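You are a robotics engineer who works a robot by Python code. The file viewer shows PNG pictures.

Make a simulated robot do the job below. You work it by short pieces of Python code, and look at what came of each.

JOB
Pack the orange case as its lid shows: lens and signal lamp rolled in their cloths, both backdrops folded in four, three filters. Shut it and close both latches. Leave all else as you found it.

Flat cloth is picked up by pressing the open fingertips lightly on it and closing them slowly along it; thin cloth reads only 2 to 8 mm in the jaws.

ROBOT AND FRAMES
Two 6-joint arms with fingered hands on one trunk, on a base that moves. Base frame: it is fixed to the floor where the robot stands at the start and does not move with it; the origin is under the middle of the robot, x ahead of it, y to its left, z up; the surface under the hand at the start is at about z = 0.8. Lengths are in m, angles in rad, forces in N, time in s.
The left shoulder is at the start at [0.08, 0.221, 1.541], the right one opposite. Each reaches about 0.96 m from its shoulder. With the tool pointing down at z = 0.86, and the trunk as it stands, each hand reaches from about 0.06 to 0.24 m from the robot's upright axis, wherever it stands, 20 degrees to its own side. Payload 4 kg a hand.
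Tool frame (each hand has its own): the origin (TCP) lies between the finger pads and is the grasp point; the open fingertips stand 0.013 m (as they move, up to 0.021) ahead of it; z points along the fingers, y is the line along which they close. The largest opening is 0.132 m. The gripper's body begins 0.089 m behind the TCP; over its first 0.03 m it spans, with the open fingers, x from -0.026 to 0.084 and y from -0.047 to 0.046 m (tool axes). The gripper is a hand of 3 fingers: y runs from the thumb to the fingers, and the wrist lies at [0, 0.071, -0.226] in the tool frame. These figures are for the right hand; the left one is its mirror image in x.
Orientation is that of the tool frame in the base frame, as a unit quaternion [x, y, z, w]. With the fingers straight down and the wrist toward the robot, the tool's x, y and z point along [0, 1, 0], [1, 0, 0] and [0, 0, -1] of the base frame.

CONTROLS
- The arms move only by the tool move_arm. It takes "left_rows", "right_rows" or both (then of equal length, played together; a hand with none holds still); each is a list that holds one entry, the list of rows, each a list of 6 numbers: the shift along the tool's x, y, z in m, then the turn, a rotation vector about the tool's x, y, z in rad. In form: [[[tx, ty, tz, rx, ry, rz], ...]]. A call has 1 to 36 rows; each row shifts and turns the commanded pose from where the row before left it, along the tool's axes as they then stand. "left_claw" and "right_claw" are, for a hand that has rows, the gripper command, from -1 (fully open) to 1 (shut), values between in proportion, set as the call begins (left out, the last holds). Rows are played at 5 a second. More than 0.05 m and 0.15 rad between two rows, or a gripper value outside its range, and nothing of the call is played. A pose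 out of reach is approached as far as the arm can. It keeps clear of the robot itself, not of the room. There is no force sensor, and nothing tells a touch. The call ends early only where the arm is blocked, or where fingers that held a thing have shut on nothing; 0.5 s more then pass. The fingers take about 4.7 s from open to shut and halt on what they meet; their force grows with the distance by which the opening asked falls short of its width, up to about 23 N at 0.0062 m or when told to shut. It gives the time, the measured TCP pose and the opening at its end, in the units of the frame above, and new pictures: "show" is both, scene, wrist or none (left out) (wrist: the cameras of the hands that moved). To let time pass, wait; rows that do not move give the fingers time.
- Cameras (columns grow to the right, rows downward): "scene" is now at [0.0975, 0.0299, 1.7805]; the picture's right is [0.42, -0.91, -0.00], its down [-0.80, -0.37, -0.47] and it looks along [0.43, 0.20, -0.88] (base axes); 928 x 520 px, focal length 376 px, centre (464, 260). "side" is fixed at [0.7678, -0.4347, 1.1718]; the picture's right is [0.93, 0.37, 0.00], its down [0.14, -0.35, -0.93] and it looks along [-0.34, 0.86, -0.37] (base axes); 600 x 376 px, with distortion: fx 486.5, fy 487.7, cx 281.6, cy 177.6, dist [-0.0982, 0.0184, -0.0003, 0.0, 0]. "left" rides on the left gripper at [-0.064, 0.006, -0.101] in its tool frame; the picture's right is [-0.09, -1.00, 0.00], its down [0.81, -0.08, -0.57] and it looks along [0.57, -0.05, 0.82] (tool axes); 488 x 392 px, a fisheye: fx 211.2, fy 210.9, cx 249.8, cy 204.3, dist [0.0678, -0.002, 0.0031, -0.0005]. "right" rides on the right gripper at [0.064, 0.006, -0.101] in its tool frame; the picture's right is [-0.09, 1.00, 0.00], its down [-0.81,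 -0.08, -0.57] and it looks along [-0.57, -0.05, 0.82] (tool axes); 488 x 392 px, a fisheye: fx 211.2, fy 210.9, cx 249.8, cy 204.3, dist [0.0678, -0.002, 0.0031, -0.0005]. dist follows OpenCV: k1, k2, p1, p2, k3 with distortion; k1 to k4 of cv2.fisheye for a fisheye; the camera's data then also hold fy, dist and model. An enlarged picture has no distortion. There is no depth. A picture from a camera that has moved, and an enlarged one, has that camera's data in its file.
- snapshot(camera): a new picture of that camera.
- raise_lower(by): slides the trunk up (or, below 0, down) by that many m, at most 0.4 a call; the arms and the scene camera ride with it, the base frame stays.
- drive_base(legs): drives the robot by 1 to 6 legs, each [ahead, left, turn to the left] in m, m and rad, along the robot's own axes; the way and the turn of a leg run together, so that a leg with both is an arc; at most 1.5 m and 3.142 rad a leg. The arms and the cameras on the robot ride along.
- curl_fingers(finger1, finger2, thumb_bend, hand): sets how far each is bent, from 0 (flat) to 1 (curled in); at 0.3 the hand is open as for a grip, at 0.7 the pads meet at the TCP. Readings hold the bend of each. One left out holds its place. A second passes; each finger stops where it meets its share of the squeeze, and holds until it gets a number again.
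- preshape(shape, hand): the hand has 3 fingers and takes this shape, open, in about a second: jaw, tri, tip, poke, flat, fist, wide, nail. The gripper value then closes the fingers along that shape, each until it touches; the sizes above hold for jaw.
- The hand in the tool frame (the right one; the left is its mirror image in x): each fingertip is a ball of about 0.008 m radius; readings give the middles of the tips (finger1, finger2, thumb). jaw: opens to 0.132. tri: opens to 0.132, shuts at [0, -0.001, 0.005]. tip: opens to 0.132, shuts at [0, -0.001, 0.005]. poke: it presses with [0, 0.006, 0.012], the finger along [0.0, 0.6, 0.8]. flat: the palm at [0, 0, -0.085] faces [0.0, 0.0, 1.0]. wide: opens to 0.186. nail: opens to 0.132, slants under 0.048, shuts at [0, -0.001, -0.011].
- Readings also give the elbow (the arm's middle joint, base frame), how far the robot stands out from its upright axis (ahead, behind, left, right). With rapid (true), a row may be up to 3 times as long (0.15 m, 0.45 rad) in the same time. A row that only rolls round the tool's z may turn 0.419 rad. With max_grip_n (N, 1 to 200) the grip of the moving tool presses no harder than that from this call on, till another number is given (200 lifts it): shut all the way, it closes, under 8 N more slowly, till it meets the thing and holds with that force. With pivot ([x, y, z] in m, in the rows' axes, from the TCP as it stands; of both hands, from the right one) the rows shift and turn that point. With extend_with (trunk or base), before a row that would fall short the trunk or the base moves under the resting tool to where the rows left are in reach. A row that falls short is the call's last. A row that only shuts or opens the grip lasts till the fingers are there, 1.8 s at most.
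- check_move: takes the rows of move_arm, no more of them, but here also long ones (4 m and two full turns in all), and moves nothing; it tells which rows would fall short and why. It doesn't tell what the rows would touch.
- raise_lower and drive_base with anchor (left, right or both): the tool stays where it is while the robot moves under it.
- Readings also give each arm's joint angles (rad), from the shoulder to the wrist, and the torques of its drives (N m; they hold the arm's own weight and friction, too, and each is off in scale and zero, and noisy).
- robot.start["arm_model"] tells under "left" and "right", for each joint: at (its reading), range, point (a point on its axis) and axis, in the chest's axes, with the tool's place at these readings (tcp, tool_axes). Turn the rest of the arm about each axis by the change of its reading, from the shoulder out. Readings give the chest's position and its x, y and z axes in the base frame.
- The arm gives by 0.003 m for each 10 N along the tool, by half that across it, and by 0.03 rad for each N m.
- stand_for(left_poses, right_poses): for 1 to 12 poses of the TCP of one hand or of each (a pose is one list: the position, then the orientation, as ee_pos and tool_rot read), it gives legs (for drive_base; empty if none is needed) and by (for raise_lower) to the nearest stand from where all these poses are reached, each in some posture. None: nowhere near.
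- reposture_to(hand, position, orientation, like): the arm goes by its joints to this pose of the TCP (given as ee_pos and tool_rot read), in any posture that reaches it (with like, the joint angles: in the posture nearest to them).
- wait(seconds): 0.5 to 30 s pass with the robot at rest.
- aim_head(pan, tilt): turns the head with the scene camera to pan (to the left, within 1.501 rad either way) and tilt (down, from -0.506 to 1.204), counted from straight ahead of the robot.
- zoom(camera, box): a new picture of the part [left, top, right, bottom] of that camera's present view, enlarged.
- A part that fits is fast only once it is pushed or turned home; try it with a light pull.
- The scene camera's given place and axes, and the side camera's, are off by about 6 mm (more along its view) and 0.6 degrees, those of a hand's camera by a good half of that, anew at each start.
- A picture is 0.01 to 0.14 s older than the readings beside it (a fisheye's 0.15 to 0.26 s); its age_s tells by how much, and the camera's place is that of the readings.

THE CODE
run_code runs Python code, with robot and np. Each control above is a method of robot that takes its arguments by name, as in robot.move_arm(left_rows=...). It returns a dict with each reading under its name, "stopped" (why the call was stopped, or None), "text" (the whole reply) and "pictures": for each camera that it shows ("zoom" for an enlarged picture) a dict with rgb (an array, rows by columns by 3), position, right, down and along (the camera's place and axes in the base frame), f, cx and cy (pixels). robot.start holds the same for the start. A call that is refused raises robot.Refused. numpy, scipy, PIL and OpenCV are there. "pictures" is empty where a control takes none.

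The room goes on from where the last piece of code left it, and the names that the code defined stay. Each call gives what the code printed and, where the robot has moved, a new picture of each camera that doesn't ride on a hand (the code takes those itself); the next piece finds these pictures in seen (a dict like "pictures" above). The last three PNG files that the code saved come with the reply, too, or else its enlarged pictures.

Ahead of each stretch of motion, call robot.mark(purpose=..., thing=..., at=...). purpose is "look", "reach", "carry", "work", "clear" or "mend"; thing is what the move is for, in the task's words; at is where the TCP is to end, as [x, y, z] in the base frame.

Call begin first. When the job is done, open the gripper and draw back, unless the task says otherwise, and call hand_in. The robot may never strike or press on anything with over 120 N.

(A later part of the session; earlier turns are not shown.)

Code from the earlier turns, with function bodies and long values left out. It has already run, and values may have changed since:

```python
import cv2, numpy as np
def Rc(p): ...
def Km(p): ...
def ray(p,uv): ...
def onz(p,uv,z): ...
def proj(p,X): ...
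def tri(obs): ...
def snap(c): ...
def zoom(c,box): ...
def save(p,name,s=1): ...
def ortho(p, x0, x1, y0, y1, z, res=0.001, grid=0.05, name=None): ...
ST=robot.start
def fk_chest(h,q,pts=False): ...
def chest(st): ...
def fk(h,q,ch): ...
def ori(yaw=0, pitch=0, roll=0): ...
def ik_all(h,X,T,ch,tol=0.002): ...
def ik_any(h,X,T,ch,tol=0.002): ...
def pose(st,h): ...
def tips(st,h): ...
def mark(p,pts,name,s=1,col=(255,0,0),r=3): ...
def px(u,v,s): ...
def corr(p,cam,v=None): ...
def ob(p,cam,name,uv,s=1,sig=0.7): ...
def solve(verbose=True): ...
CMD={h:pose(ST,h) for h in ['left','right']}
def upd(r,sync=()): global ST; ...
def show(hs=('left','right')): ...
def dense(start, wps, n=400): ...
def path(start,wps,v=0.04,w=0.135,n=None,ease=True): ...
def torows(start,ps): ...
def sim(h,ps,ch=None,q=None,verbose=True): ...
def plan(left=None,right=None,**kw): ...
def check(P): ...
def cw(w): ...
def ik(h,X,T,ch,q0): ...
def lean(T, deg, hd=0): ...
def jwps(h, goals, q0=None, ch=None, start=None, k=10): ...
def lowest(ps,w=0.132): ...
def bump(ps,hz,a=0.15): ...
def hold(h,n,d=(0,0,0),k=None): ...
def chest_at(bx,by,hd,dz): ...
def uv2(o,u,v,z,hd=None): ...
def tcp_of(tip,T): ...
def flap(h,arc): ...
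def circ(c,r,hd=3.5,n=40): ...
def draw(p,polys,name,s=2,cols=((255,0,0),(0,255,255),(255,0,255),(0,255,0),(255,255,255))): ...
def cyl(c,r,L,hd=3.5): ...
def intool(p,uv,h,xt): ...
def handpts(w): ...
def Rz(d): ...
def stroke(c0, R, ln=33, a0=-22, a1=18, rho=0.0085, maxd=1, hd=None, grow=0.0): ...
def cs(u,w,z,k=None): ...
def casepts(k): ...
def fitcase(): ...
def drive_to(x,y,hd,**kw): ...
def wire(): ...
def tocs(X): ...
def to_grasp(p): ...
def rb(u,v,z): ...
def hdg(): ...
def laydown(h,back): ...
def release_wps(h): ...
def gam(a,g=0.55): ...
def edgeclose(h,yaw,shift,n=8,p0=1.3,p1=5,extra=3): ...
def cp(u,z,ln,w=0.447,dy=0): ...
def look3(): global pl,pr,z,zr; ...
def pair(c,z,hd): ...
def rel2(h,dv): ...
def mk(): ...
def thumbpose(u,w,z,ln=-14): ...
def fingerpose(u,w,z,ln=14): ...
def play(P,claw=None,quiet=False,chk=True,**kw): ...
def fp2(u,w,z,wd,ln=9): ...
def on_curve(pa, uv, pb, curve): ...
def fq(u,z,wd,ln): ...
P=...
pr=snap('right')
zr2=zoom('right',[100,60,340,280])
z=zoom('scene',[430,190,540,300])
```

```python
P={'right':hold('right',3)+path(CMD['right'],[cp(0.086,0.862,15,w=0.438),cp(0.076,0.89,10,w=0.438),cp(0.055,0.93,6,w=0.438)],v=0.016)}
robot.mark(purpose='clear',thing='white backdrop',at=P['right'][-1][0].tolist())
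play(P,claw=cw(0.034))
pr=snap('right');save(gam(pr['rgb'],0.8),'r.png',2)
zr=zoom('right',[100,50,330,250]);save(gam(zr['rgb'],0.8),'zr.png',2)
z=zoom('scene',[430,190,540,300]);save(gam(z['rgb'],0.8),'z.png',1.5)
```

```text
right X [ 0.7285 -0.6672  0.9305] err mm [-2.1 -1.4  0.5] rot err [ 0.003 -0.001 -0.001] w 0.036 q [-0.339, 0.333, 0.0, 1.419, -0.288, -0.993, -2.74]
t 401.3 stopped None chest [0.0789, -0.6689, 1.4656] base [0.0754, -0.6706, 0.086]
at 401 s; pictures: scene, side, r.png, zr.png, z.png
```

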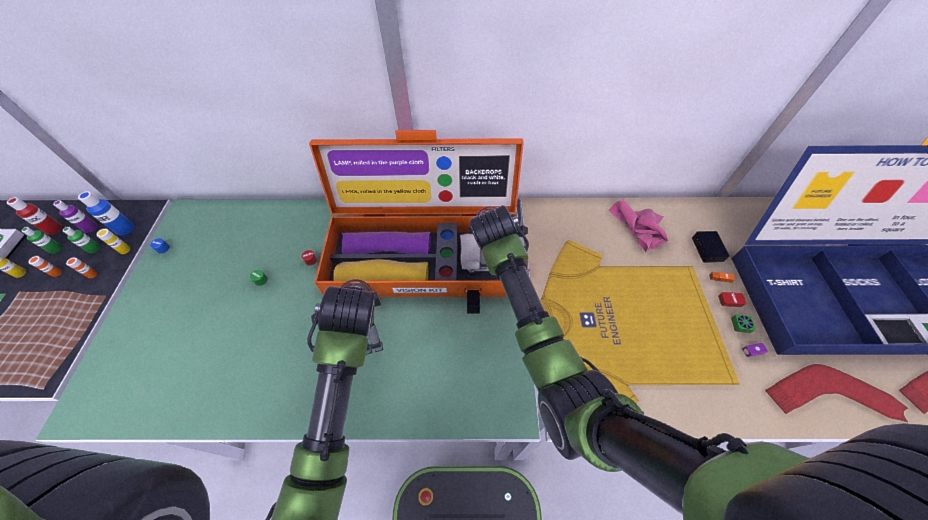

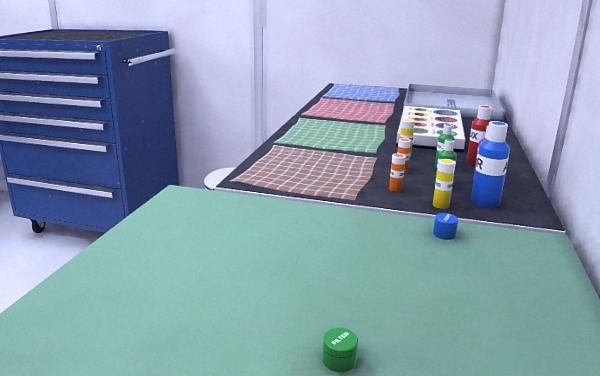

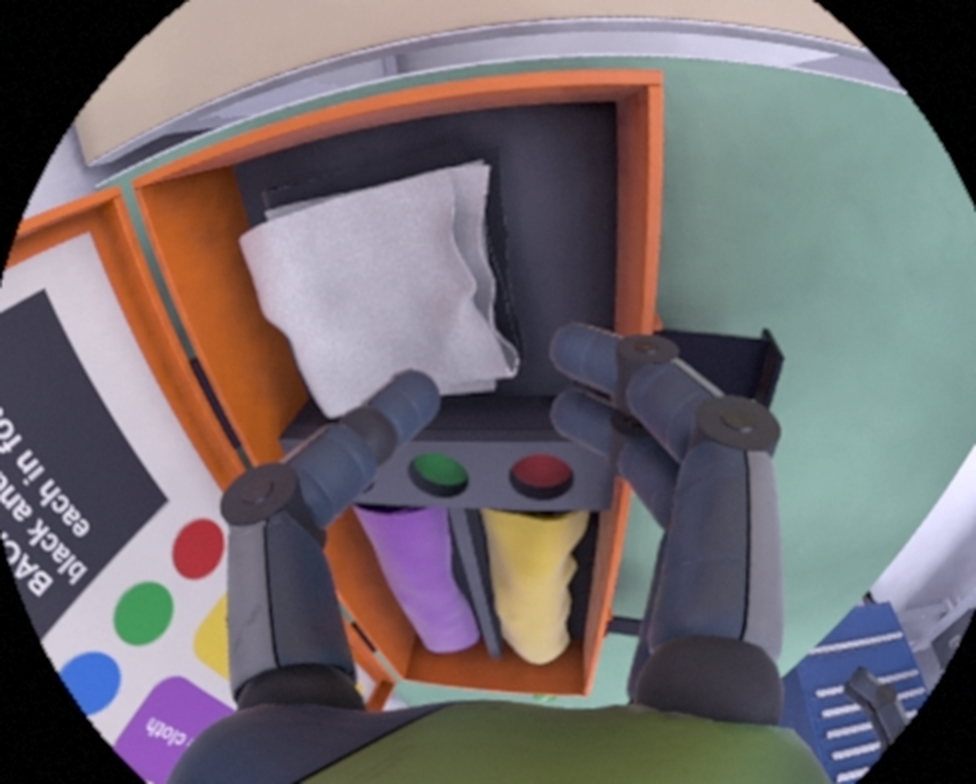

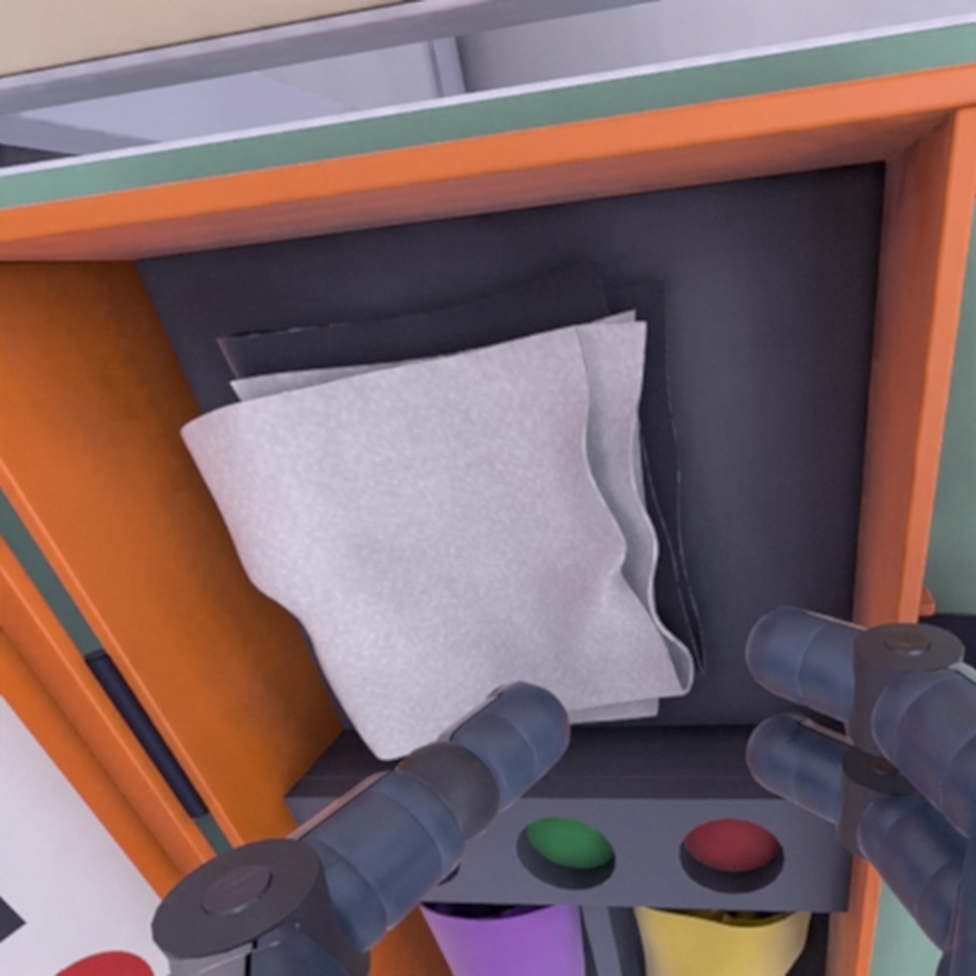

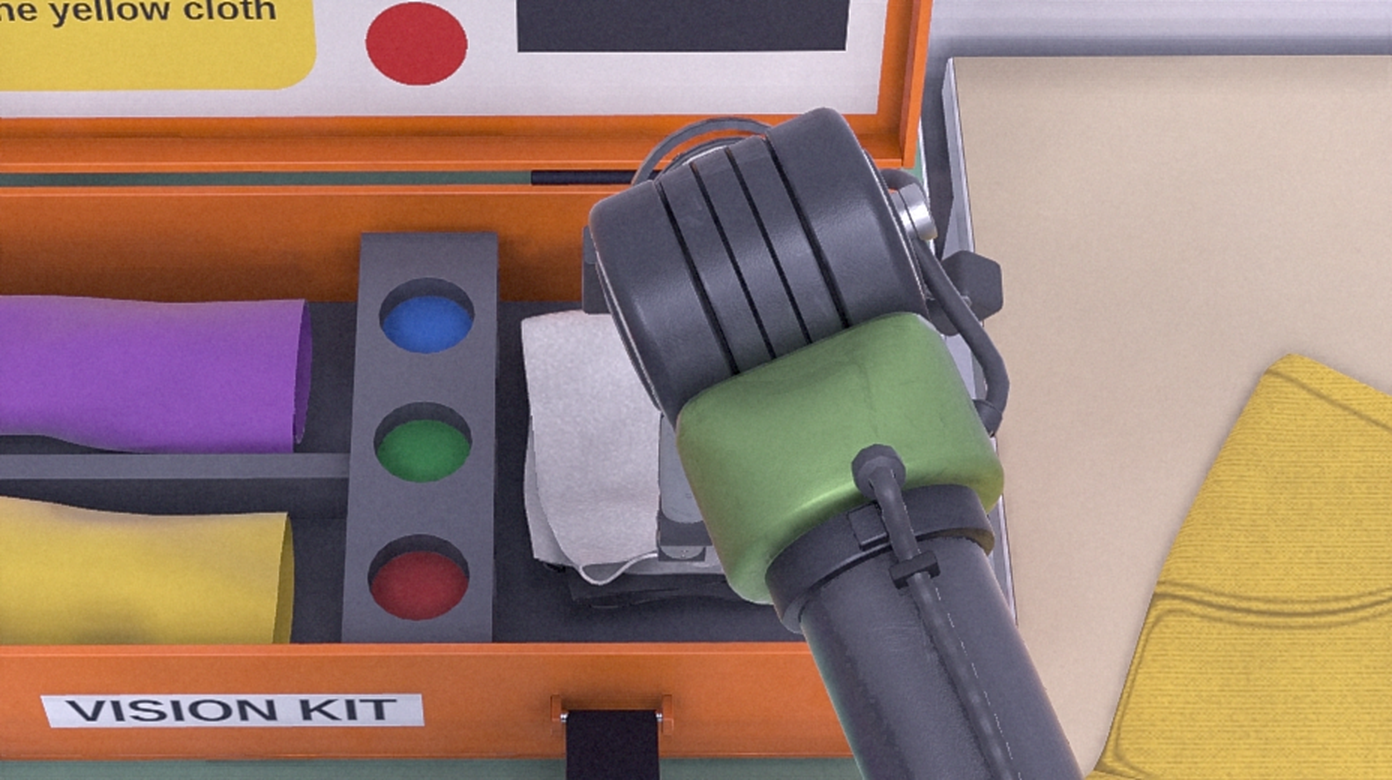

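```python
zh=zoom('scene',[430,215,465,285]);zhc=corr(zh,'scene')
zrh=zoom('right',[165,215,305,265]);zrhc=corr(zrh,'right')
def circ(c,r,z): a=np.linspace(0,2*np.pi,40);return np.c_[c[0]+r*np.cos(a),c[1]+r*np.sin(a),np.full(40,z)]
HOLE={'red':cs(0.0475,0.3323,0),'green':cs(0.1097,0.3323,0),'blue':cs(0.172,0.3323,0)}
pol=[[circ(c,0.02,0.8554) for c in HOLE.values()],[circ(c,0.02,0.8434) for c in HOLE.values()]]
draw(zhc,pol,'h1.png',2);draw(zrhc,pol,'h2.png',3)
zf=zoom('scene',[140,225,330,300]);zfc=corr(zf,'scene')
FIL={'red':np.array([0.753,-0.160]),'green':np.array([0.677,-0.040]),'blue':np.array([0.7605,0.291])}
draw(zfc,[[circ(c,0.017,0.829) for c in FIL.values()],[circ(c,0.017,0.801) for c in FIL.values()]],'f.png',1.8)
```

```text
at 401 s; pictures: h1.png, h2.png, f.png
```

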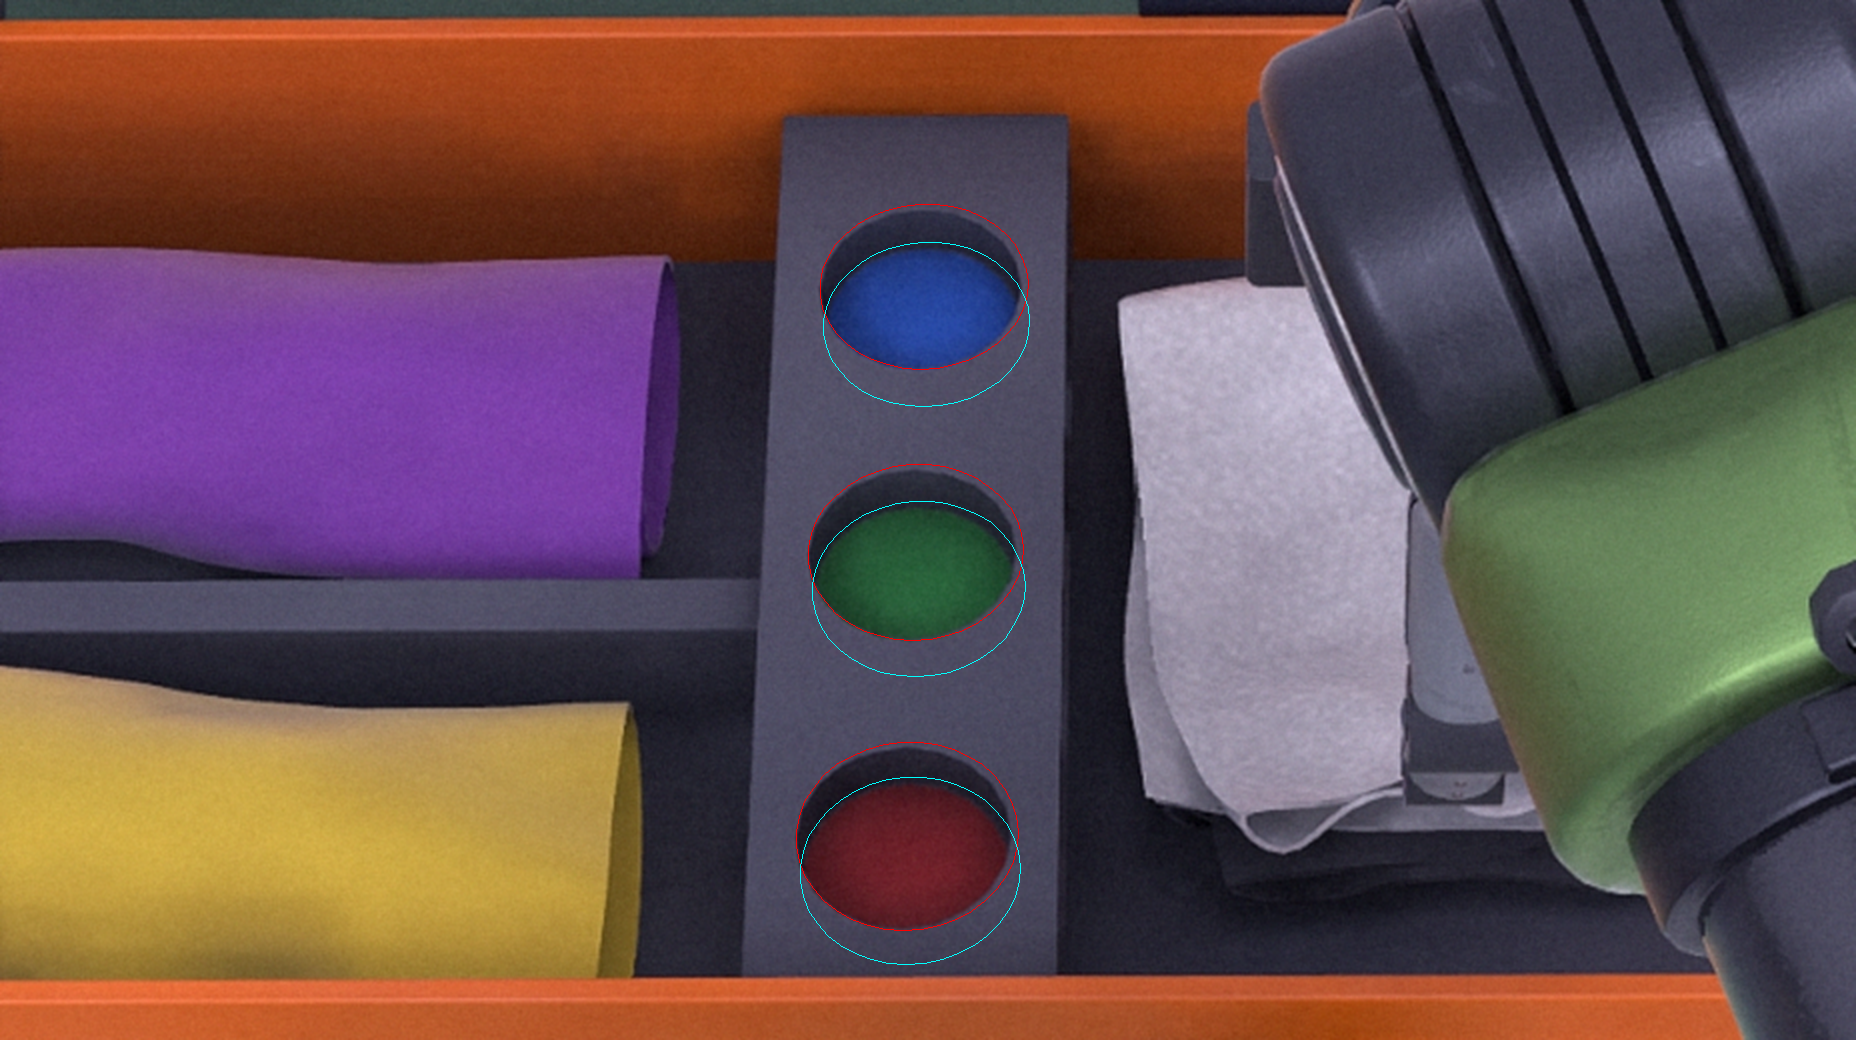

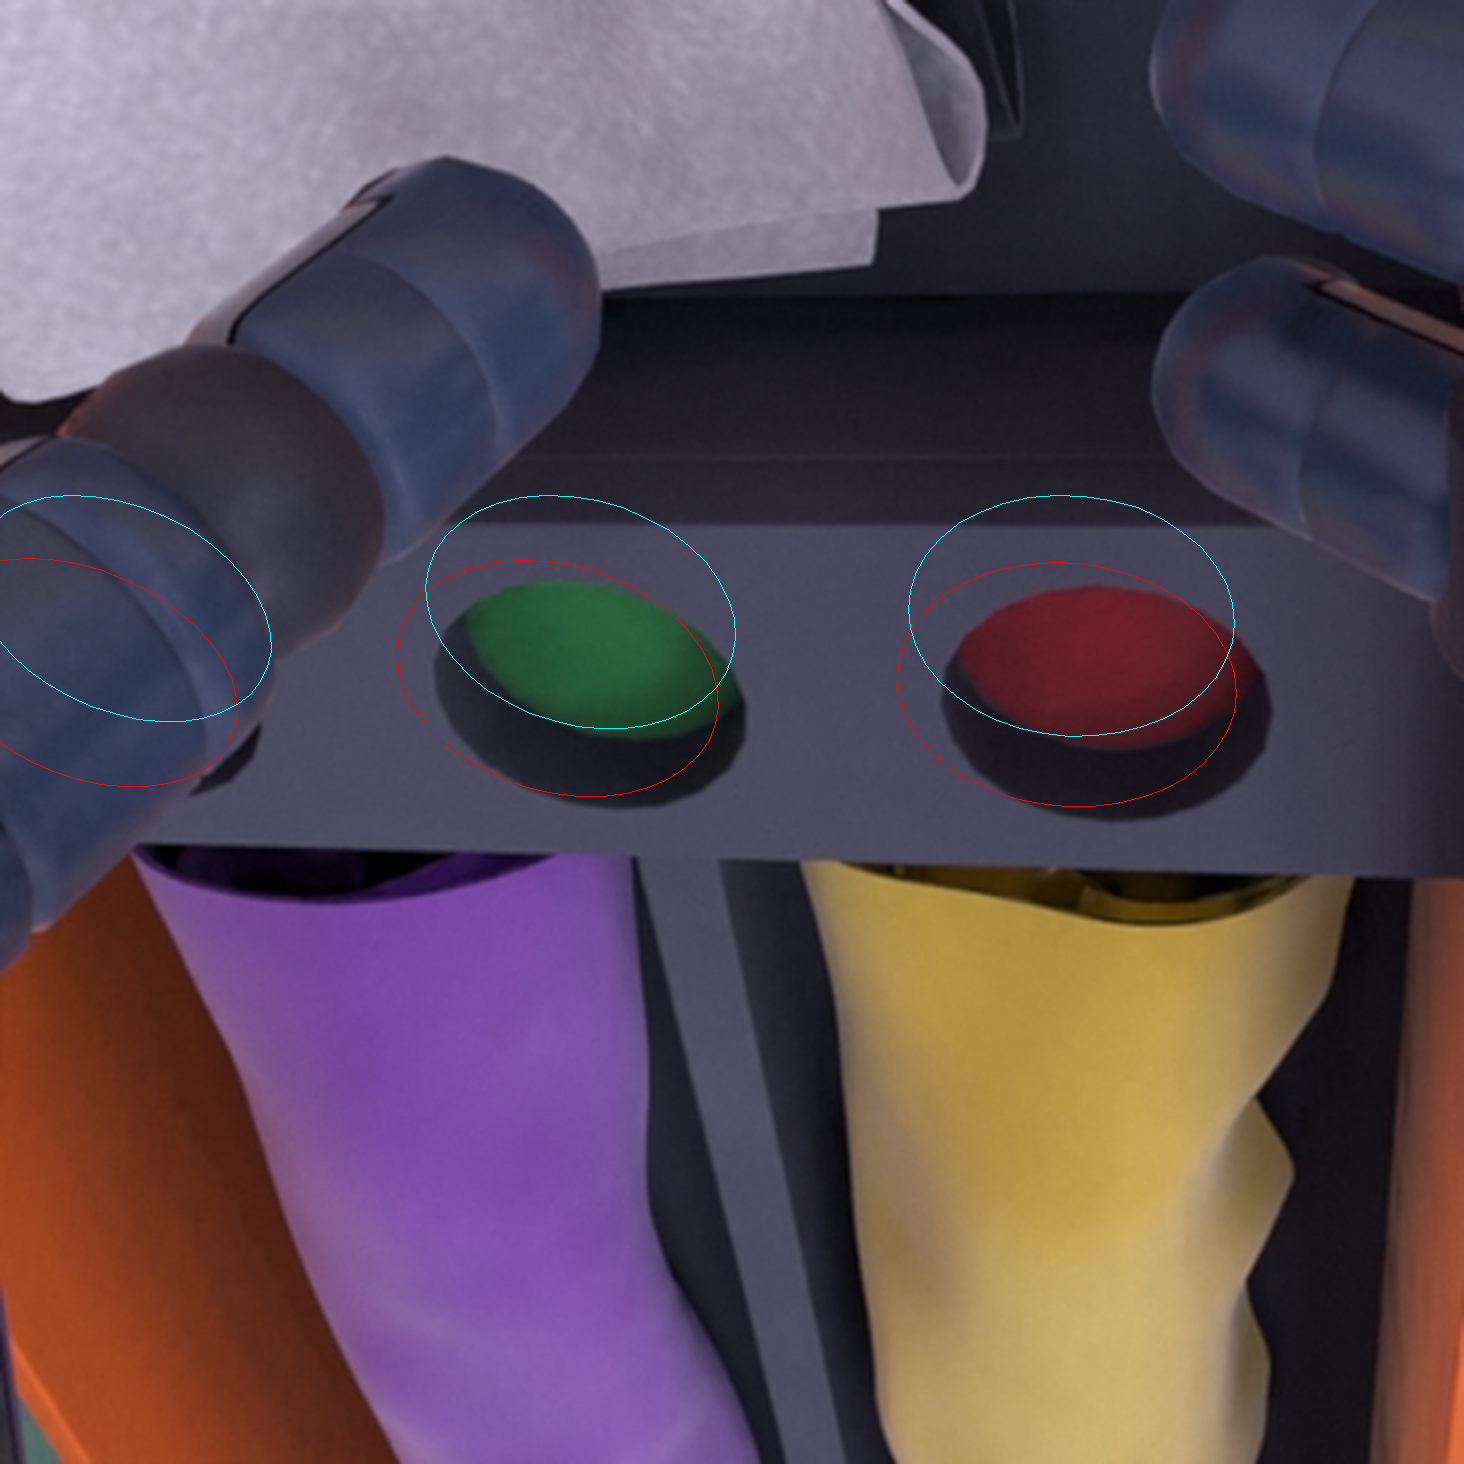

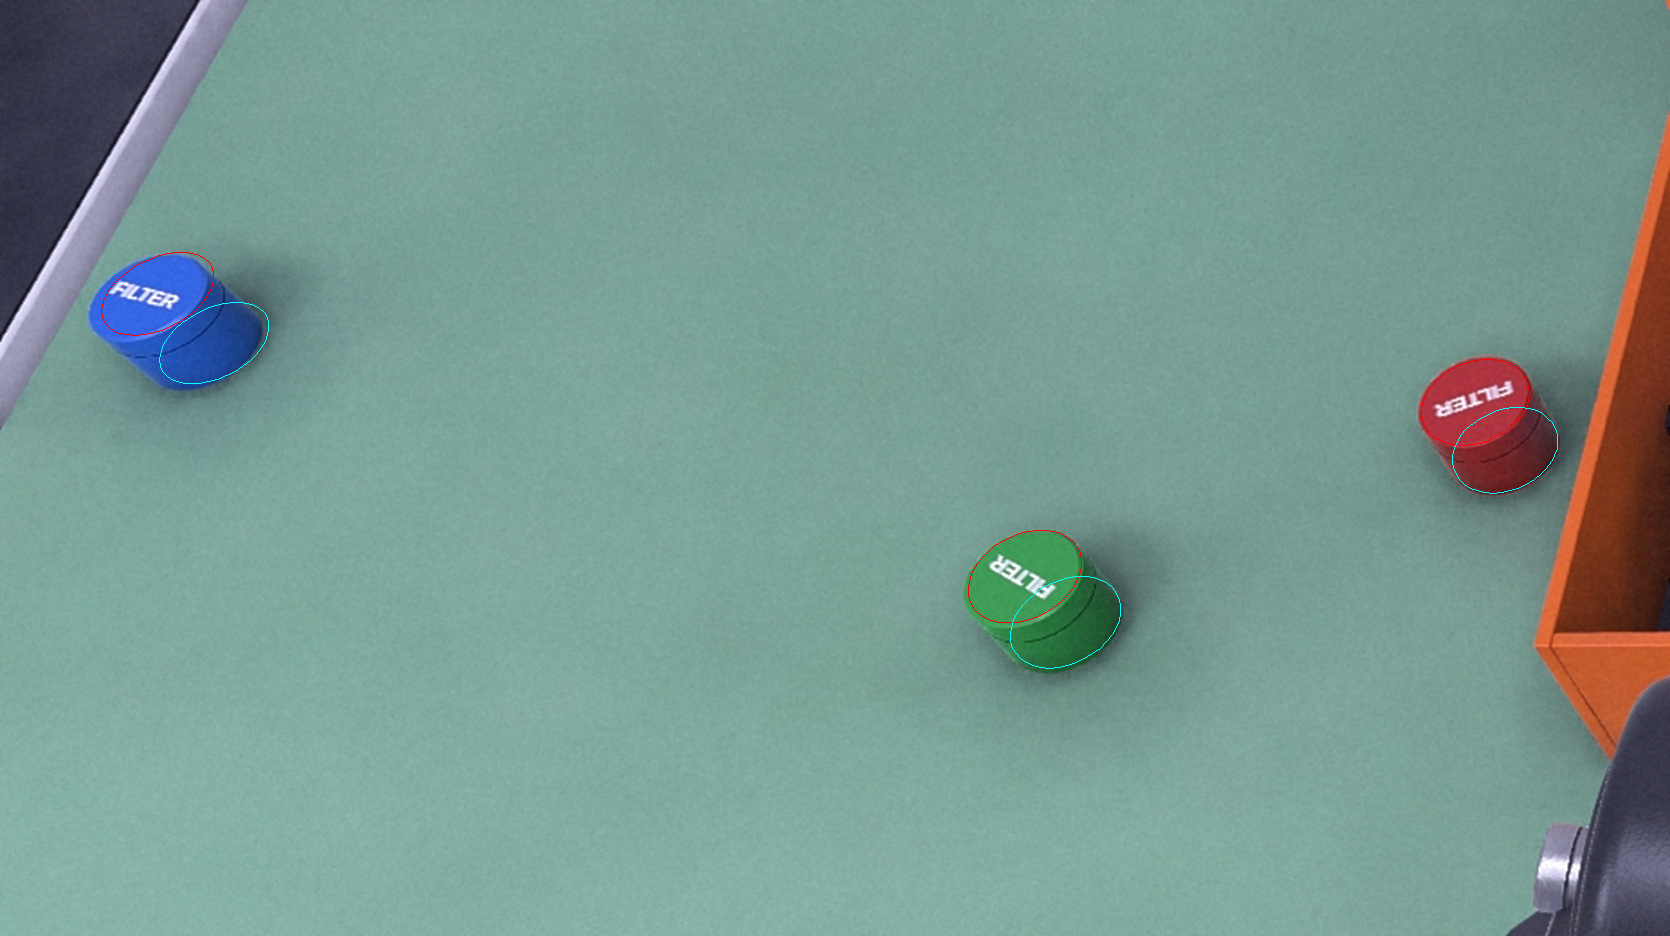

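```python
def best(h,X,T,ch):
    out=None
    for q0 in ([-0.3,0.5,0,1.0,-0.3,-0.8,-2.6],[-0.3,0.5,0,1.0,-0.4,-1.5,-1.4],[0.1,0.5,0,1.0,0.2,-1.0,2.6]):
        q,e=ik(h,np.array(X),T,ch,q0)
        if out is None or e<out[1]-1e-4: out=(q,e)
    return out
def row(h,X,yaws,ch,ln=0):
    s=''
    for y in yaws:
        q,e=best(h,X,lean(ori(y),ln,4.8),ch);s+=' %d:'%y+('--- ' if e>0.001 else '(%.2f %.2f %.2f)'%(q[3],q[5],q[6]))
    return s
for D in [(0.10,-0.50),(0.14,-0.50),(0.14,-0.53)]:
  for dz in (-0.075,-0.15):
    ch=chest_at(D[0],D[1],4.8,dz);print('D',D,dz)
    for k in ('red','green','blue'):
        X=HOLE[k]+[0,0,0.87]
        print('  L',k,row('left',X,(185,215,240,275),ch));print('  R',k,row('right',X,(185,155,130,95),ch))
    for k in ('red','green'): print('  Lpick',k,row('left',np.r_[FIL[k],0.827],(185,215,240,275),ch))
```

```text
D (0.1, -0.5) -0.075
  L red  185:(0.92 -0.94 -2.33) 215:(0.69 -1.18 -1.74) 240:---  275:--- 
  R red  185:(1.39 -0.96 -2.85) 155:(1.31 -1.16 -2.21) 130:(1.19 -1.40 -1.79) 95:(0.96 -1.72 -1.26)
  L green  185:(0.35 -0.68 -2.21) 215:---  240:---  275:--- 
  R green  185:(1.12 -0.87 -2.87) 155:(1.02 -1.05 -2.18) 130:(0.85 -1.27 -1.73) 95:(0.21 -1.42 -1.07)
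  L blue  185:---  215:---  240:---  275:--- 
  R blue  185:(0.70 -0.70 -2.86) 155:(0.49 -0.85 -2.05) 130:---  95:--- 
  Lpick red  185:(0.92 -0.70 2.96) 215:(0.88 -0.78 -2.46) 240:(0.73 -0.98 -1.90) 275:--- 
  Lpick green  185:(1.10 -0.83 2.60) 215:(1.11 -0.78 -2.85) 240:(1.05 -0.94 -2.23) 275:(0.82 -1.26 -1.60)
D (0.1, -0.5) -0.15
  L red  185:(1.18 -1.15 -2.45) 215:(1.02 -1.39 -1.91) 240:(0.79 -1.59 -1.50) 275:--- 
  R red  185:(1.59 -1.17 -2.90) 155:(1.52 -1.34 -2.32) 130:(1.41 -1.57 -1.93) 95:(1.21 -1.90 -1.41)
  L green  185:(0.86 -1.00 -2.45) 215:(0.58 -1.19 -1.83) 240:---  275:--- 
  R green  185:(1.34 -1.09 -2.91) 155:(1.26 -1.25 -2.31) 130:(1.12 -1.46 -1.89) 95:(0.84 -1.76 -1.34)
  L blue  185:---  215:---  240:---  275:--- 
  R blue  185:(1.02 -0.96 -2.91) 155:(0.91 -1.11 -2.26) 130:(0.68 -1.29 -1.79) 95:--- 
  Lpick red  185:(1.21 -0.95 2.99) 215:(1.18 -1.02 -2.58) 240:(1.07 -1.20 -2.08) 275:(0.80 -1.50 -1.50)
  Lpick green  185:(1.35 -1.05 2.69) 215:(1.37 -1.01 -2.90) 240:(1.31 -1.15 -2.36) 275:(1.13 -1.46 -1.77)
D (0.14, -0.5) -0.075
  L red  185:(1.12 -1.02 -2.33) 215:(0.95 -1.29 -1.78) 240:(0.72 -1.50 -1.37) 275:--- 
  R red  185:(1.53 -1.00 -2.83) 155:(1.46 -1.21 -2.20) 130:(1.35 -1.46 -1.80) 95:(1.16 -1.79 -1.29)
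  L green  185:(0.81 -0.88 -2.33) 215:(0.50 -1.09 -1.70) 240:---  275:--- 
  R green  185:(1.30 -0.93 -2.85) 155:(1.21 -1.12 -2.20) 130:(1.08 -1.36 -1.77) 95:(0.80 -1.66 -1.23)
  L blue  185:---  215:---  240:---  275:--- 
  R blue  185:(0.99 -0.82 -2.86) 155:(0.87 -1.00 -2.15) 130:(0.65 -1.20 -1.68) 95:--- 
  Lpick red  185:(1.13 -0.78 2.95) 215:(1.11 -0.85 -2.52) 240:(1.00 -1.06 -1.99) 275:(0.72 -1.38 -1.40)
  Lpick green  185:(1.26 -0.89 2.58) 215:(1.28 -0.83 -2.91) 240:(1.22 -0.98 -2.30) 275:(1.05 -1.32 -1.68)
D (0.14, -0.5) -0.15
  L red  185:(1.35 -1.22 -2.44) 215:(1.20 -1.47 -1.93) 240:(1.03 -1.70 -1.54) 275:(0.74 -1.94 -0.98)
  R red  185:(1.72 -1.21 -2.87) 155:(1.66 -1.39 -2.31) 130:(1.56 -1.62 -1.93) 95:(1.38 -1.96 -1.43)
  L green  185:(1.09 -1.10 -2.46) 215:(0.91 -1.33 -1.90) 240:(0.64 -1.52 -1.48) 275:--- 
  R green  185:(1.50 -1.14 -2.90) 155:(1.43 -1.31 -2.32) 130:(1.31 -1.53 -1.91) 95:(1.09 -1.85 -1.39)
  L blue  185:(0.70 -0.93 -2.44) 215:---  240:---  275:--- 
  R blue  185:(1.23 -1.05 -2.91) 155:(1.14 -1.21 -2.29) 130:(0.99 -1.41 -1.86) 95:(0.62 -1.67 -1.28)
  Lpick red  185:(1.39 -1.01 2.98) 215:(1.36 -1.07 -2.62) 240:(1.27 -1.26 -2.13) 275:(1.07 -1.59 -1.58)
  Lpick green  185:(1.50 -1.10 2.66) 215:(1.51 -1.05 -2.94) 240:(1.47 -1.18 -2.42) 275:(1.32 -1.50 -1.83)
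D (0.14, -0.53) -0.075
  L red  185:(1.20 -1.03 -2.39) 215:(1.05 -1.29 -1.84) 240:(0.86 -1.51 -1.45) 275:(0.41 -1.69 -0.87)
  R red  185:(1.49 -1.00 -2.75) 155:(1.41 -1.23 -2.14) 130:(1.30 -1.48 -1.74) 95:(1.09 -1.81 -1.23)
  L green  185:(0.91 -0.90 -2.41) 215:(0.69 -1.13 -1.79) 240:---  275:--- 
  R green  185:(1.25 -0.93 -2.78) 155:(1.16 -1.14 -2.14) 130:(1.01 -1.37 -1.71) 95:(0.69 -1.65 -1.16)
  L blue  185:---  215:---  240:---  275:--- 
  R blue  185:(0.93 -0.81 -2.78) 155:(0.79 -1.00 -2.08) 130:(0.49 -1.18 -1.59) 95:--- 
  Lpick red  185:(1.10 -0.78 2.86) 215:(1.08 -0.82 -2.59) 240:(0.98 -1.02 -2.03) 275:(0.69 -1.33 -1.43)
  Lpick green  185:(1.19 -0.89 2.50) 215:(1.22 -0.80 -2.98) 240:(1.17 -0.94 -2.35) 275:(1.00 -1.27 -1.70)
D (0.14, -0.53) -0.15
  L red  185:(1.42 -1.22 -2.50) 215:(1.29 -1.47 -1.98) 240:(1.13 -1.70 -1.60) 275:(0.88 -1.98 -1.05)
  R red  185:(1.69 -1.21 -2.81) 155:(1.61 -1.41 -2.26) 130:(1.50 -1.64 -1.88) 95:(1.32 -1.98 -1.38)
  L green  185:(1.17 -1.12 -2.52) 215:(1.01 -1.34 -1.97) 240:(0.79 -1.55 -1.55) 275:--- 
  R green  185:(1.46 -1.14 -2.83) 155:(1.38 -1.32 -2.26) 130:(1.25 -1.55 -1.86) 95:(1.02 -1.86 -1.33)
  L blue  185:(0.82 -0.96 -2.51) 215:(0.54 -1.14 -1.87) 240:---  275:--- 
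  R blue  185:(1.19 -1.04 -2.85) 155:(1.08 -1.21 -2.23) 130:(0.91 -1.41 -1.80) 95:(0.44 -1.63 -1.19)
  Lpick red  185:(1.35 -1.01 2.91) 215:(1.34 -1.05 -2.68) 240:(1.26 -1.22 -2.18) 275:(1.05 -1.55 -1.61)
  Lpick green  185:(1.44 -1.10 2.60) 215:(1.46 -1.03 -3.00) 240:(1.42 -1.14 -2.47) 275:(1.27 -1.45 -1.86)
at 401 s; pictures: none, as the robot has not moved
```

```python
C=(0.11,-0.22);D=(0.135,-0.575)
for dz in (-0.17,-0.2):
    ch=chest_at(C[0],C[1],4.8,dz);print('C',dz)
    for zz_ in (0.827,0.9,0.99):
        print('  L blue',zz_,row('left',np.r_[FIL['blue'],zz_],(210,220,230,240),ch),'| R green',row('right',np.r_[FIL['green'],zz_],(185,170,155),ch))
    ch=chest_at(D[0],D[1],4.8,dz);print('D',dz)
    for zz_ in (0.87,0.95):
        print('  L blue',zz_,row('left',HOLE['blue']+[0,0,zz_],(205,215,225,235),ch))
        print('  R green',zz_,row('right',HOLE['green']+[0,0,zz_],(185,160,145,130),ch))
        print('  L red',zz_,row('left',HOLE['red']+[0,0,zz_],(235,245,255,265),ch))
    print('  Lpick red',row('left',np.r_[FIL['red'],0.827],(200,205,210,220),ch))
```

```text
C -0.17
  L blue 0.827  210:---  220:(0.97 -0.92 -2.79) 230:(0.94 -0.96 -2.56) 240:(0.89 -1.02 -2.34) | R green  185:(1.15 -1.12 -2.37) 170:(1.07 -1.24 -2.09) 155:(0.97 -1.37 -1.83)
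  L blue 0.9  210:---  220:(1.18 -1.12 -2.84) 230:(1.15 -1.16 -2.64) 240:(1.12 -1.21 -2.44) | R green  185:(1.33 -1.31 -2.46) 170:(1.27 -1.42 -2.20) 155:(1.18 -1.54 -1.96)
  L blue 0.99  210:---  220:(1.34 -1.34 -2.89) 230:(1.32 -1.37 -2.71) 240:(1.28 -1.42 -2.54) | R green  185:(1.48 -1.51 -2.55) 170:(1.42 -1.60 -2.32) 155:(1.34 -1.72 -2.10)
D -0.17
  L blue 0.87  205:(0.88 -1.15 -2.22) 215:(0.80 -1.22 -2.03) 225:(0.69 -1.29 -1.85) 235:(0.54 -1.35 -1.66)
  R green 0.87  185:(1.41 -1.18 -2.76) 160:(1.34 -1.33 -2.29) 145:(1.26 -1.46 -2.04) 130:(1.17 -1.59 -1.81)
  L red 0.87  235:(1.31 -1.68 -1.79) 245:(1.25 -1.77 -1.64) 255:(1.19 -1.86 -1.50) 265:(1.13 -1.95 -1.35)
  L blue 0.95  205:(1.09 -1.34 -2.34) 215:(1.02 -1.41 -2.16) 225:(0.95 -1.48 -2.00) 235:(0.85 -1.56 -1.83)
  R green 0.95  185:(1.57 -1.38 -2.81) 160:(1.49 -1.51 -2.39) 145:(1.42 -1.62 -2.16) 130:(1.34 -1.75 -1.94)
  L red 0.95  235:(1.47 -1.84 -1.93) 245:(1.42 -1.93 -1.79) 255:---  265:--- 
  Lpick red  200:---  205:(1.34 -1.03 -3.00) 210:(1.33 -1.04 -2.89) 220:(1.31 -1.08 -2.67)
C -0.2
  L blue 0.827  210:---  220:(1.07 -1.00 -2.82) 230:(1.04 -1.05 -2.60) 240:(1.00 -1.10 -2.39) | R green  185:(1.23 -1.20 -2.41) 170:(1.16 -1.32 -2.14) 155:(1.07 -1.45 -1.89)
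  L blue 0.9  210:---  220:(1.24 -1.20 -2.86) 230:(1.22 -1.23 -2.67) 240:(1.18 -1.29 -2.48) | R green  185:(1.39 -1.38 -2.49) 170:(1.33 -1.48 -2.24) 155:(1.24 -1.60 -2.01)
  L blue 0.99  210:---  220:(1.38 -1.41 -2.90) 230:(1.35 -1.44 -2.73) 240:(1.32 -1.48 -2.57) | R green  185:(1.52 -1.57 -2.58) 170:(1.45 -1.66 -2.36) 155:(1.38 -1.77 -2.14)
D -0.2
  L blue 0.87  205:(0.97 -1.23 -2.27) 215:(0.90 -1.30 -2.09) 225:(0.81 -1.37 -1.91) 235:(0.69 -1.44 -1.73)
  R green 0.87  185:(1.48 -1.26 -2.78) 160:(1.40 -1.40 -2.33) 145:(1.33 -1.52 -2.09) 130:(1.24 -1.65 -1.86)
  L red 0.87  235:(1.38 -1.74 -1.84) 245:(1.32 -1.83 -1.70) 255:(1.26 -1.92 -1.55) 265:--- 
  L blue 0.95  205:(1.14 -1.41 -2.37) 215:(1.08 -1.47 -2.21) 225:(1.01 -1.54 -2.04) 235:(0.92 -1.62 -1.88)
  R green 0.95  185:(1.61 -1.45 -2.83) 160:(1.54 -1.58 -2.43) 145:(1.47 -1.68 -2.21) 130:(1.38 -1.81 -1.99)
  L red 0.95  235:(1.52 -1.89 -1.98) 245:(1.46 -1.98 -1.84) 255:---  265:--- 
  Lpick red  200:---  205:---  210:(1.41 -1.12 -2.90) 220:(1.39 -1.16 -2.70)
at 401 s; pictures: none, as the robot has not moved
```

```python
wl=[(rb(0.56,0.29,1.0),ori(214)),(rb(0.68,0.40,1.03),ori(229))]
wr=[(CMD['right'][0]+[-0.02,0.03,0.055],ori(182)),(rb(0.58,0.13,1.03),ori(174))]
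P=plan(left=wl,right=wr,v=0.04)
for h in P: sim(h,P[h])
robot.mark(purpose='reach',thing='blue filter and green filter',at=[0.76,0.291,0.827])
play(P,claw=cw(0.06))
drive_to(C[0],C[1],4.8)
upd(robot.raise_lower(by=-0.095),sync=('left','right'));show()
pl=snap('left');pr=snap('right');plc=corr(pl,'left');prc=corr(pr,'right')
pol=[[circ(c,0.017,0.829) for c in FIL.values()],[circ(c,0.017,0.801) for c in FIL.values()]]
draw(plc,pol,'l.png',2.5);draw(prc,pol,'r.png',2.5)
```

```text
left 10 rows; max err 0.0000 at 9 
 qmin [-0.09 -0.16  0.    1.37 -0.35 -1.4  -2.77] qmax [ 0.23  0.56  0.    2.11 -0.27 -1.31 -2.63] 
 qend [ 0.23  0.56  0.    1.37 -0.35 -1.32 -2.63] lowest elbow [ 0.15 -0.44  1.09]
right 10 rows; max err 0.0000 at 8 
 qmin [-0.7   0.37  0.    1.37 -0.53 -1.47 -2.73] qmax [-0.35  0.56  0.    1.49 -0.29 -1.04 -2.32] 
 qend [-0.7   0.56  0.    1.37 -0.53 -1.47 -2.32] lowest elbow [ 0.33 -0.81  1.13]
left X [ 0.718  -0.2125  1.0308] err mm [-0.5  1.2  0.8] rot err [ 0.002 -0.001 -0.002] w 0.0596 q [0.234, 0.546, 0.0, 1.41, -0.344, -1.34, -2.635]
right X [ 0.6405 -0.4912  1.0314] err mm [-1.6  0.1  1.4] rot err [-0.002 -0.004 -0.   ] w 0.06 q [-0.709, 0.545, 0.0, 1.412, -0.532, -1.485, -2.328]
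t 404.5 stopped None chest [0.0804, -0.6673, 1.4656] base [0.0754, -0.6706, 0.086]
left X [0.7571 0.2341 1.0297] err mm [0. 0. 0.] rot err [0. 0. 0.] w 0.0596 q [0.23, 0.546, 0.0, 1.414, -0.346, -1.342, -2.632]
right X [ 0.6778 -0.0444  1.0306] err mm [0. 0. 0.] rot err [0. 0. 0.] w 0.06 q [-0.705, 0.541, 0.0, 1.421, -0.531, -1.485, -2.33]
t 407.3 stopped None chest [0.117, -0.2141, 1.4656] base [0.1161, -0.2231, 0.084]
left X [0.7568 0.232  0.936 ] err mm [0. 0. 0.] rot err [0. 0. 0.] w 0.0596 q [0.234, 0.548, 0.0, 1.408, -0.344, -1.339, -2.635]
right X [ 0.6772 -0.0464  0.9364] err mm [0. 0. 0.] rot err [0. 0. 0.] w 0.06 q [-0.709, 0.545, 0.0, 1.414, -0.532, -1.485, -2.328]
t 409.1 stopped None chest [0.1161, -0.2193, 1.3705] base [0.1122, -0.2211, 0.079]
at 409 s; pictures: scene, side, l.png, r.png
```

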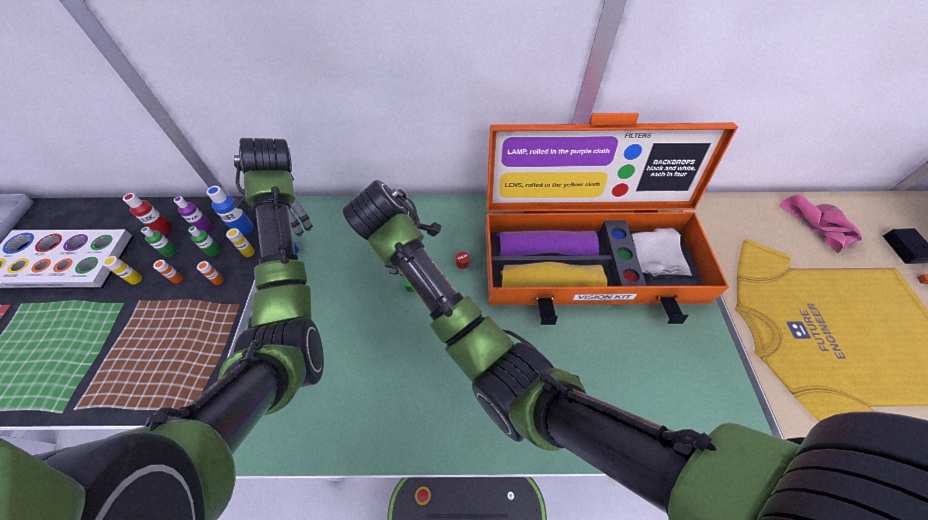

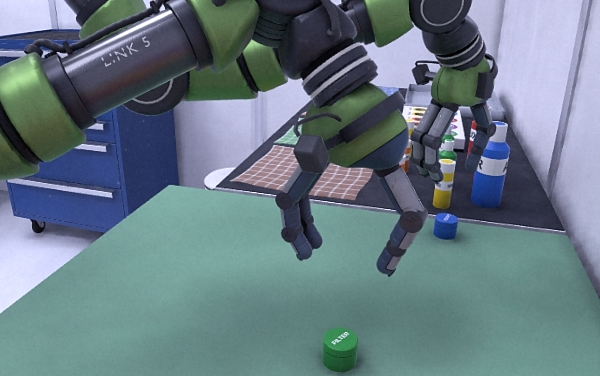

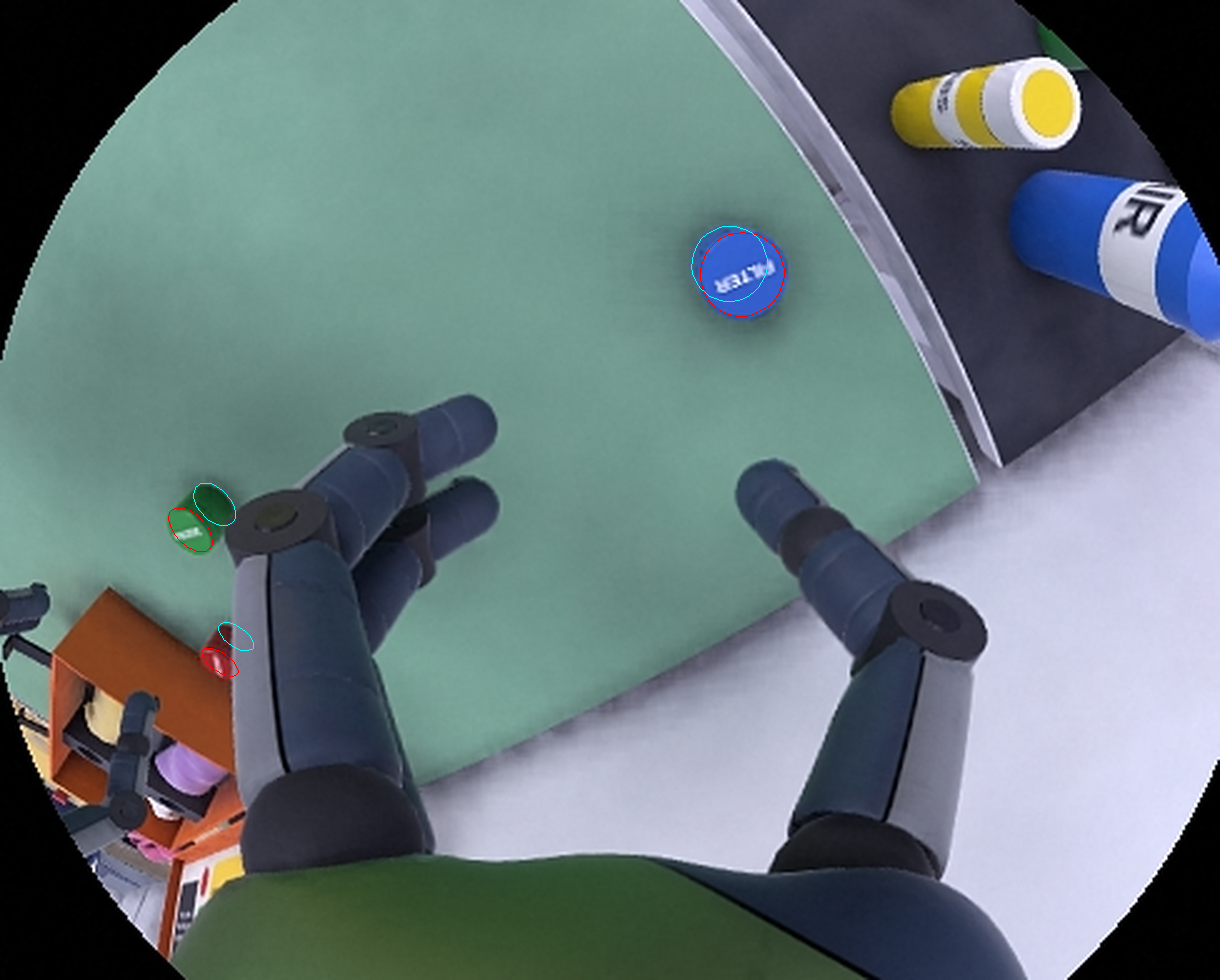

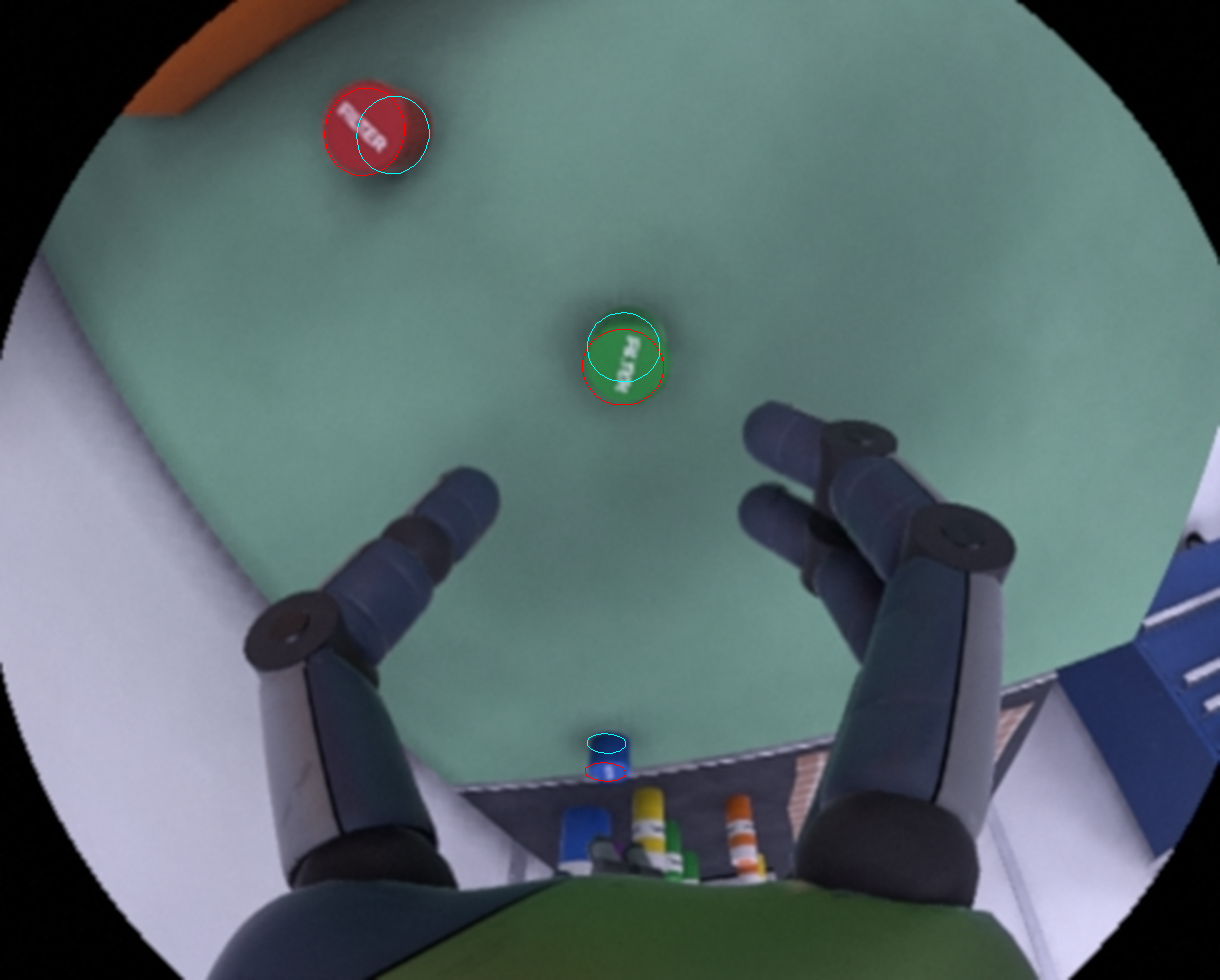

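```python
yb=onz(plc,px(920,118,2.5),0.801);bb=onz(plc,px(1058,224,2.5),0.801);print(yb,bb)
for h_ in (0.87,0.88,0.89,0.9): print(h_,onz(plc,px(1047,103,2.5),h_))
print('blue',onz(plc,px(744,276,2.5),0.829),'green',onz(prc,px(625,365,2.5),0.829),'red',onz(prc,px(364,129,2.5),0.829))
X=np.r_[FIL['blue'],0.8275];T=ori(229)
for nm,q in dict(cam=(-0.084,0,-0.1),cam2=(-0.084,-0.02,-0.12),thumbk=(0,-0.068,-0.045),body=(-0.028,-0.047,-0.1)).items(): print(nm,(X+T@q).round(3))
zs=zoom('side',[300,310,380,376]);save(zs,'zs.png',1.2)
```

```text
[0.7482 0.4011 0.801 ] [0.8271 0.453  0.801 ]
0.87 [0.7509 0.4136 0.87  ]
0.88 [0.7482 0.4055 0.88  ]
0.89 [0.7455 0.3974 0.89  ]
0.9 [0.7428 0.3892 0.9   ]
blue [0.761  0.2913 0.829 ] green [ 0.6758 -0.0412  0.829 ] red [ 0.7525 -0.1611  0.829 ]
cam [0.697 0.346 0.928]
cam2 [0.71  0.361 0.948]
thumbk [0.805 0.342 0.872]
body [0.77  0.345 0.928]
at 409 s; pictures: zs.png
```

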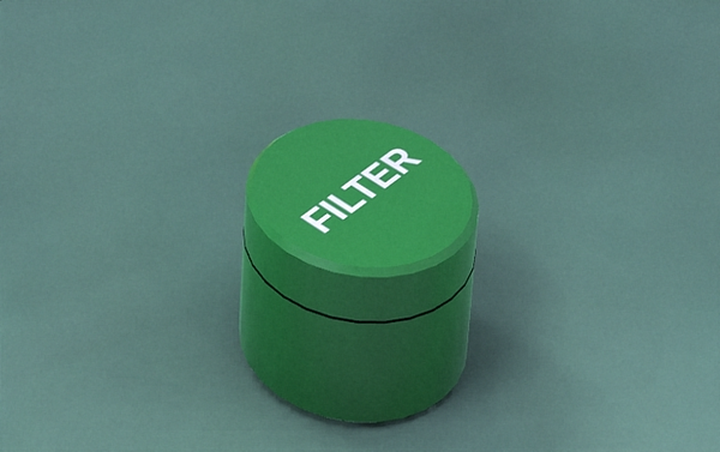

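```python
FB=np.array([0.761,0.2913]);FG=np.array([0.676,-0.041]);FR=np.array([0.7527,-0.1607])
TL=ori(229);TR=ori(174)
wl=[(np.r_[FB+[-0.001,-0.012],0.885],TL),(np.r_[FB,0.855],TL),(np.r_[FB,0.8265],TL)]
wr=[(np.r_[FG,0.885],TR),(np.r_[FG,0.855],TR),(np.r_[FG,0.8265],TR)]
P=plan(left=wl,right=wr,v=0.02)
robot.mark(purpose='reach',thing='blue filter and green filter',at=wl[-1][0].tolist())
play(P,claw=cw(0.052))
pl0=snap('left');pr0=snap('right');save(pl0,'l0.png',1.6);save(pr0,'r0.png',1.6)
for h,c in (('left',FB),('right',FG)):
    print(h,[np.round(np.linalg.norm(t[:2]-c),4) for t in tips(ST,h)],tips(ST,h)[:,2])
```

```text
left X [0.761  0.2917 0.8258] err mm [ 0.   0.4 -0.7] rot err [-0.002  0.001  0.002] w 0.052 q [0.328, 0.597, 0.0, 1.005, -0.342, -0.981, -2.592]
right X [ 0.6757 -0.0415  0.8257] err mm [-0.3 -0.5 -0.8] rot err [-0.006  0.     0.003] w 0.052 q [-0.716, 0.511, 0.0, 1.143, -0.567, -1.229, -2.169]
t 411.6 stopped None chest [0.1164, -0.219, 1.3704] base [0.1122, -0.2211, 0.079]
left [np.float64(0.0359), np.float64(0.0354), np.float64(0.0347)] [0.8207 0.8217 0.8214]
right [np.float64(0.0368), np.float64(0.036), np.float64(0.0347)] [0.8204 0.8209 0.8217]
at 412 s; pictures: scene, side, l0.png, r0.png
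```

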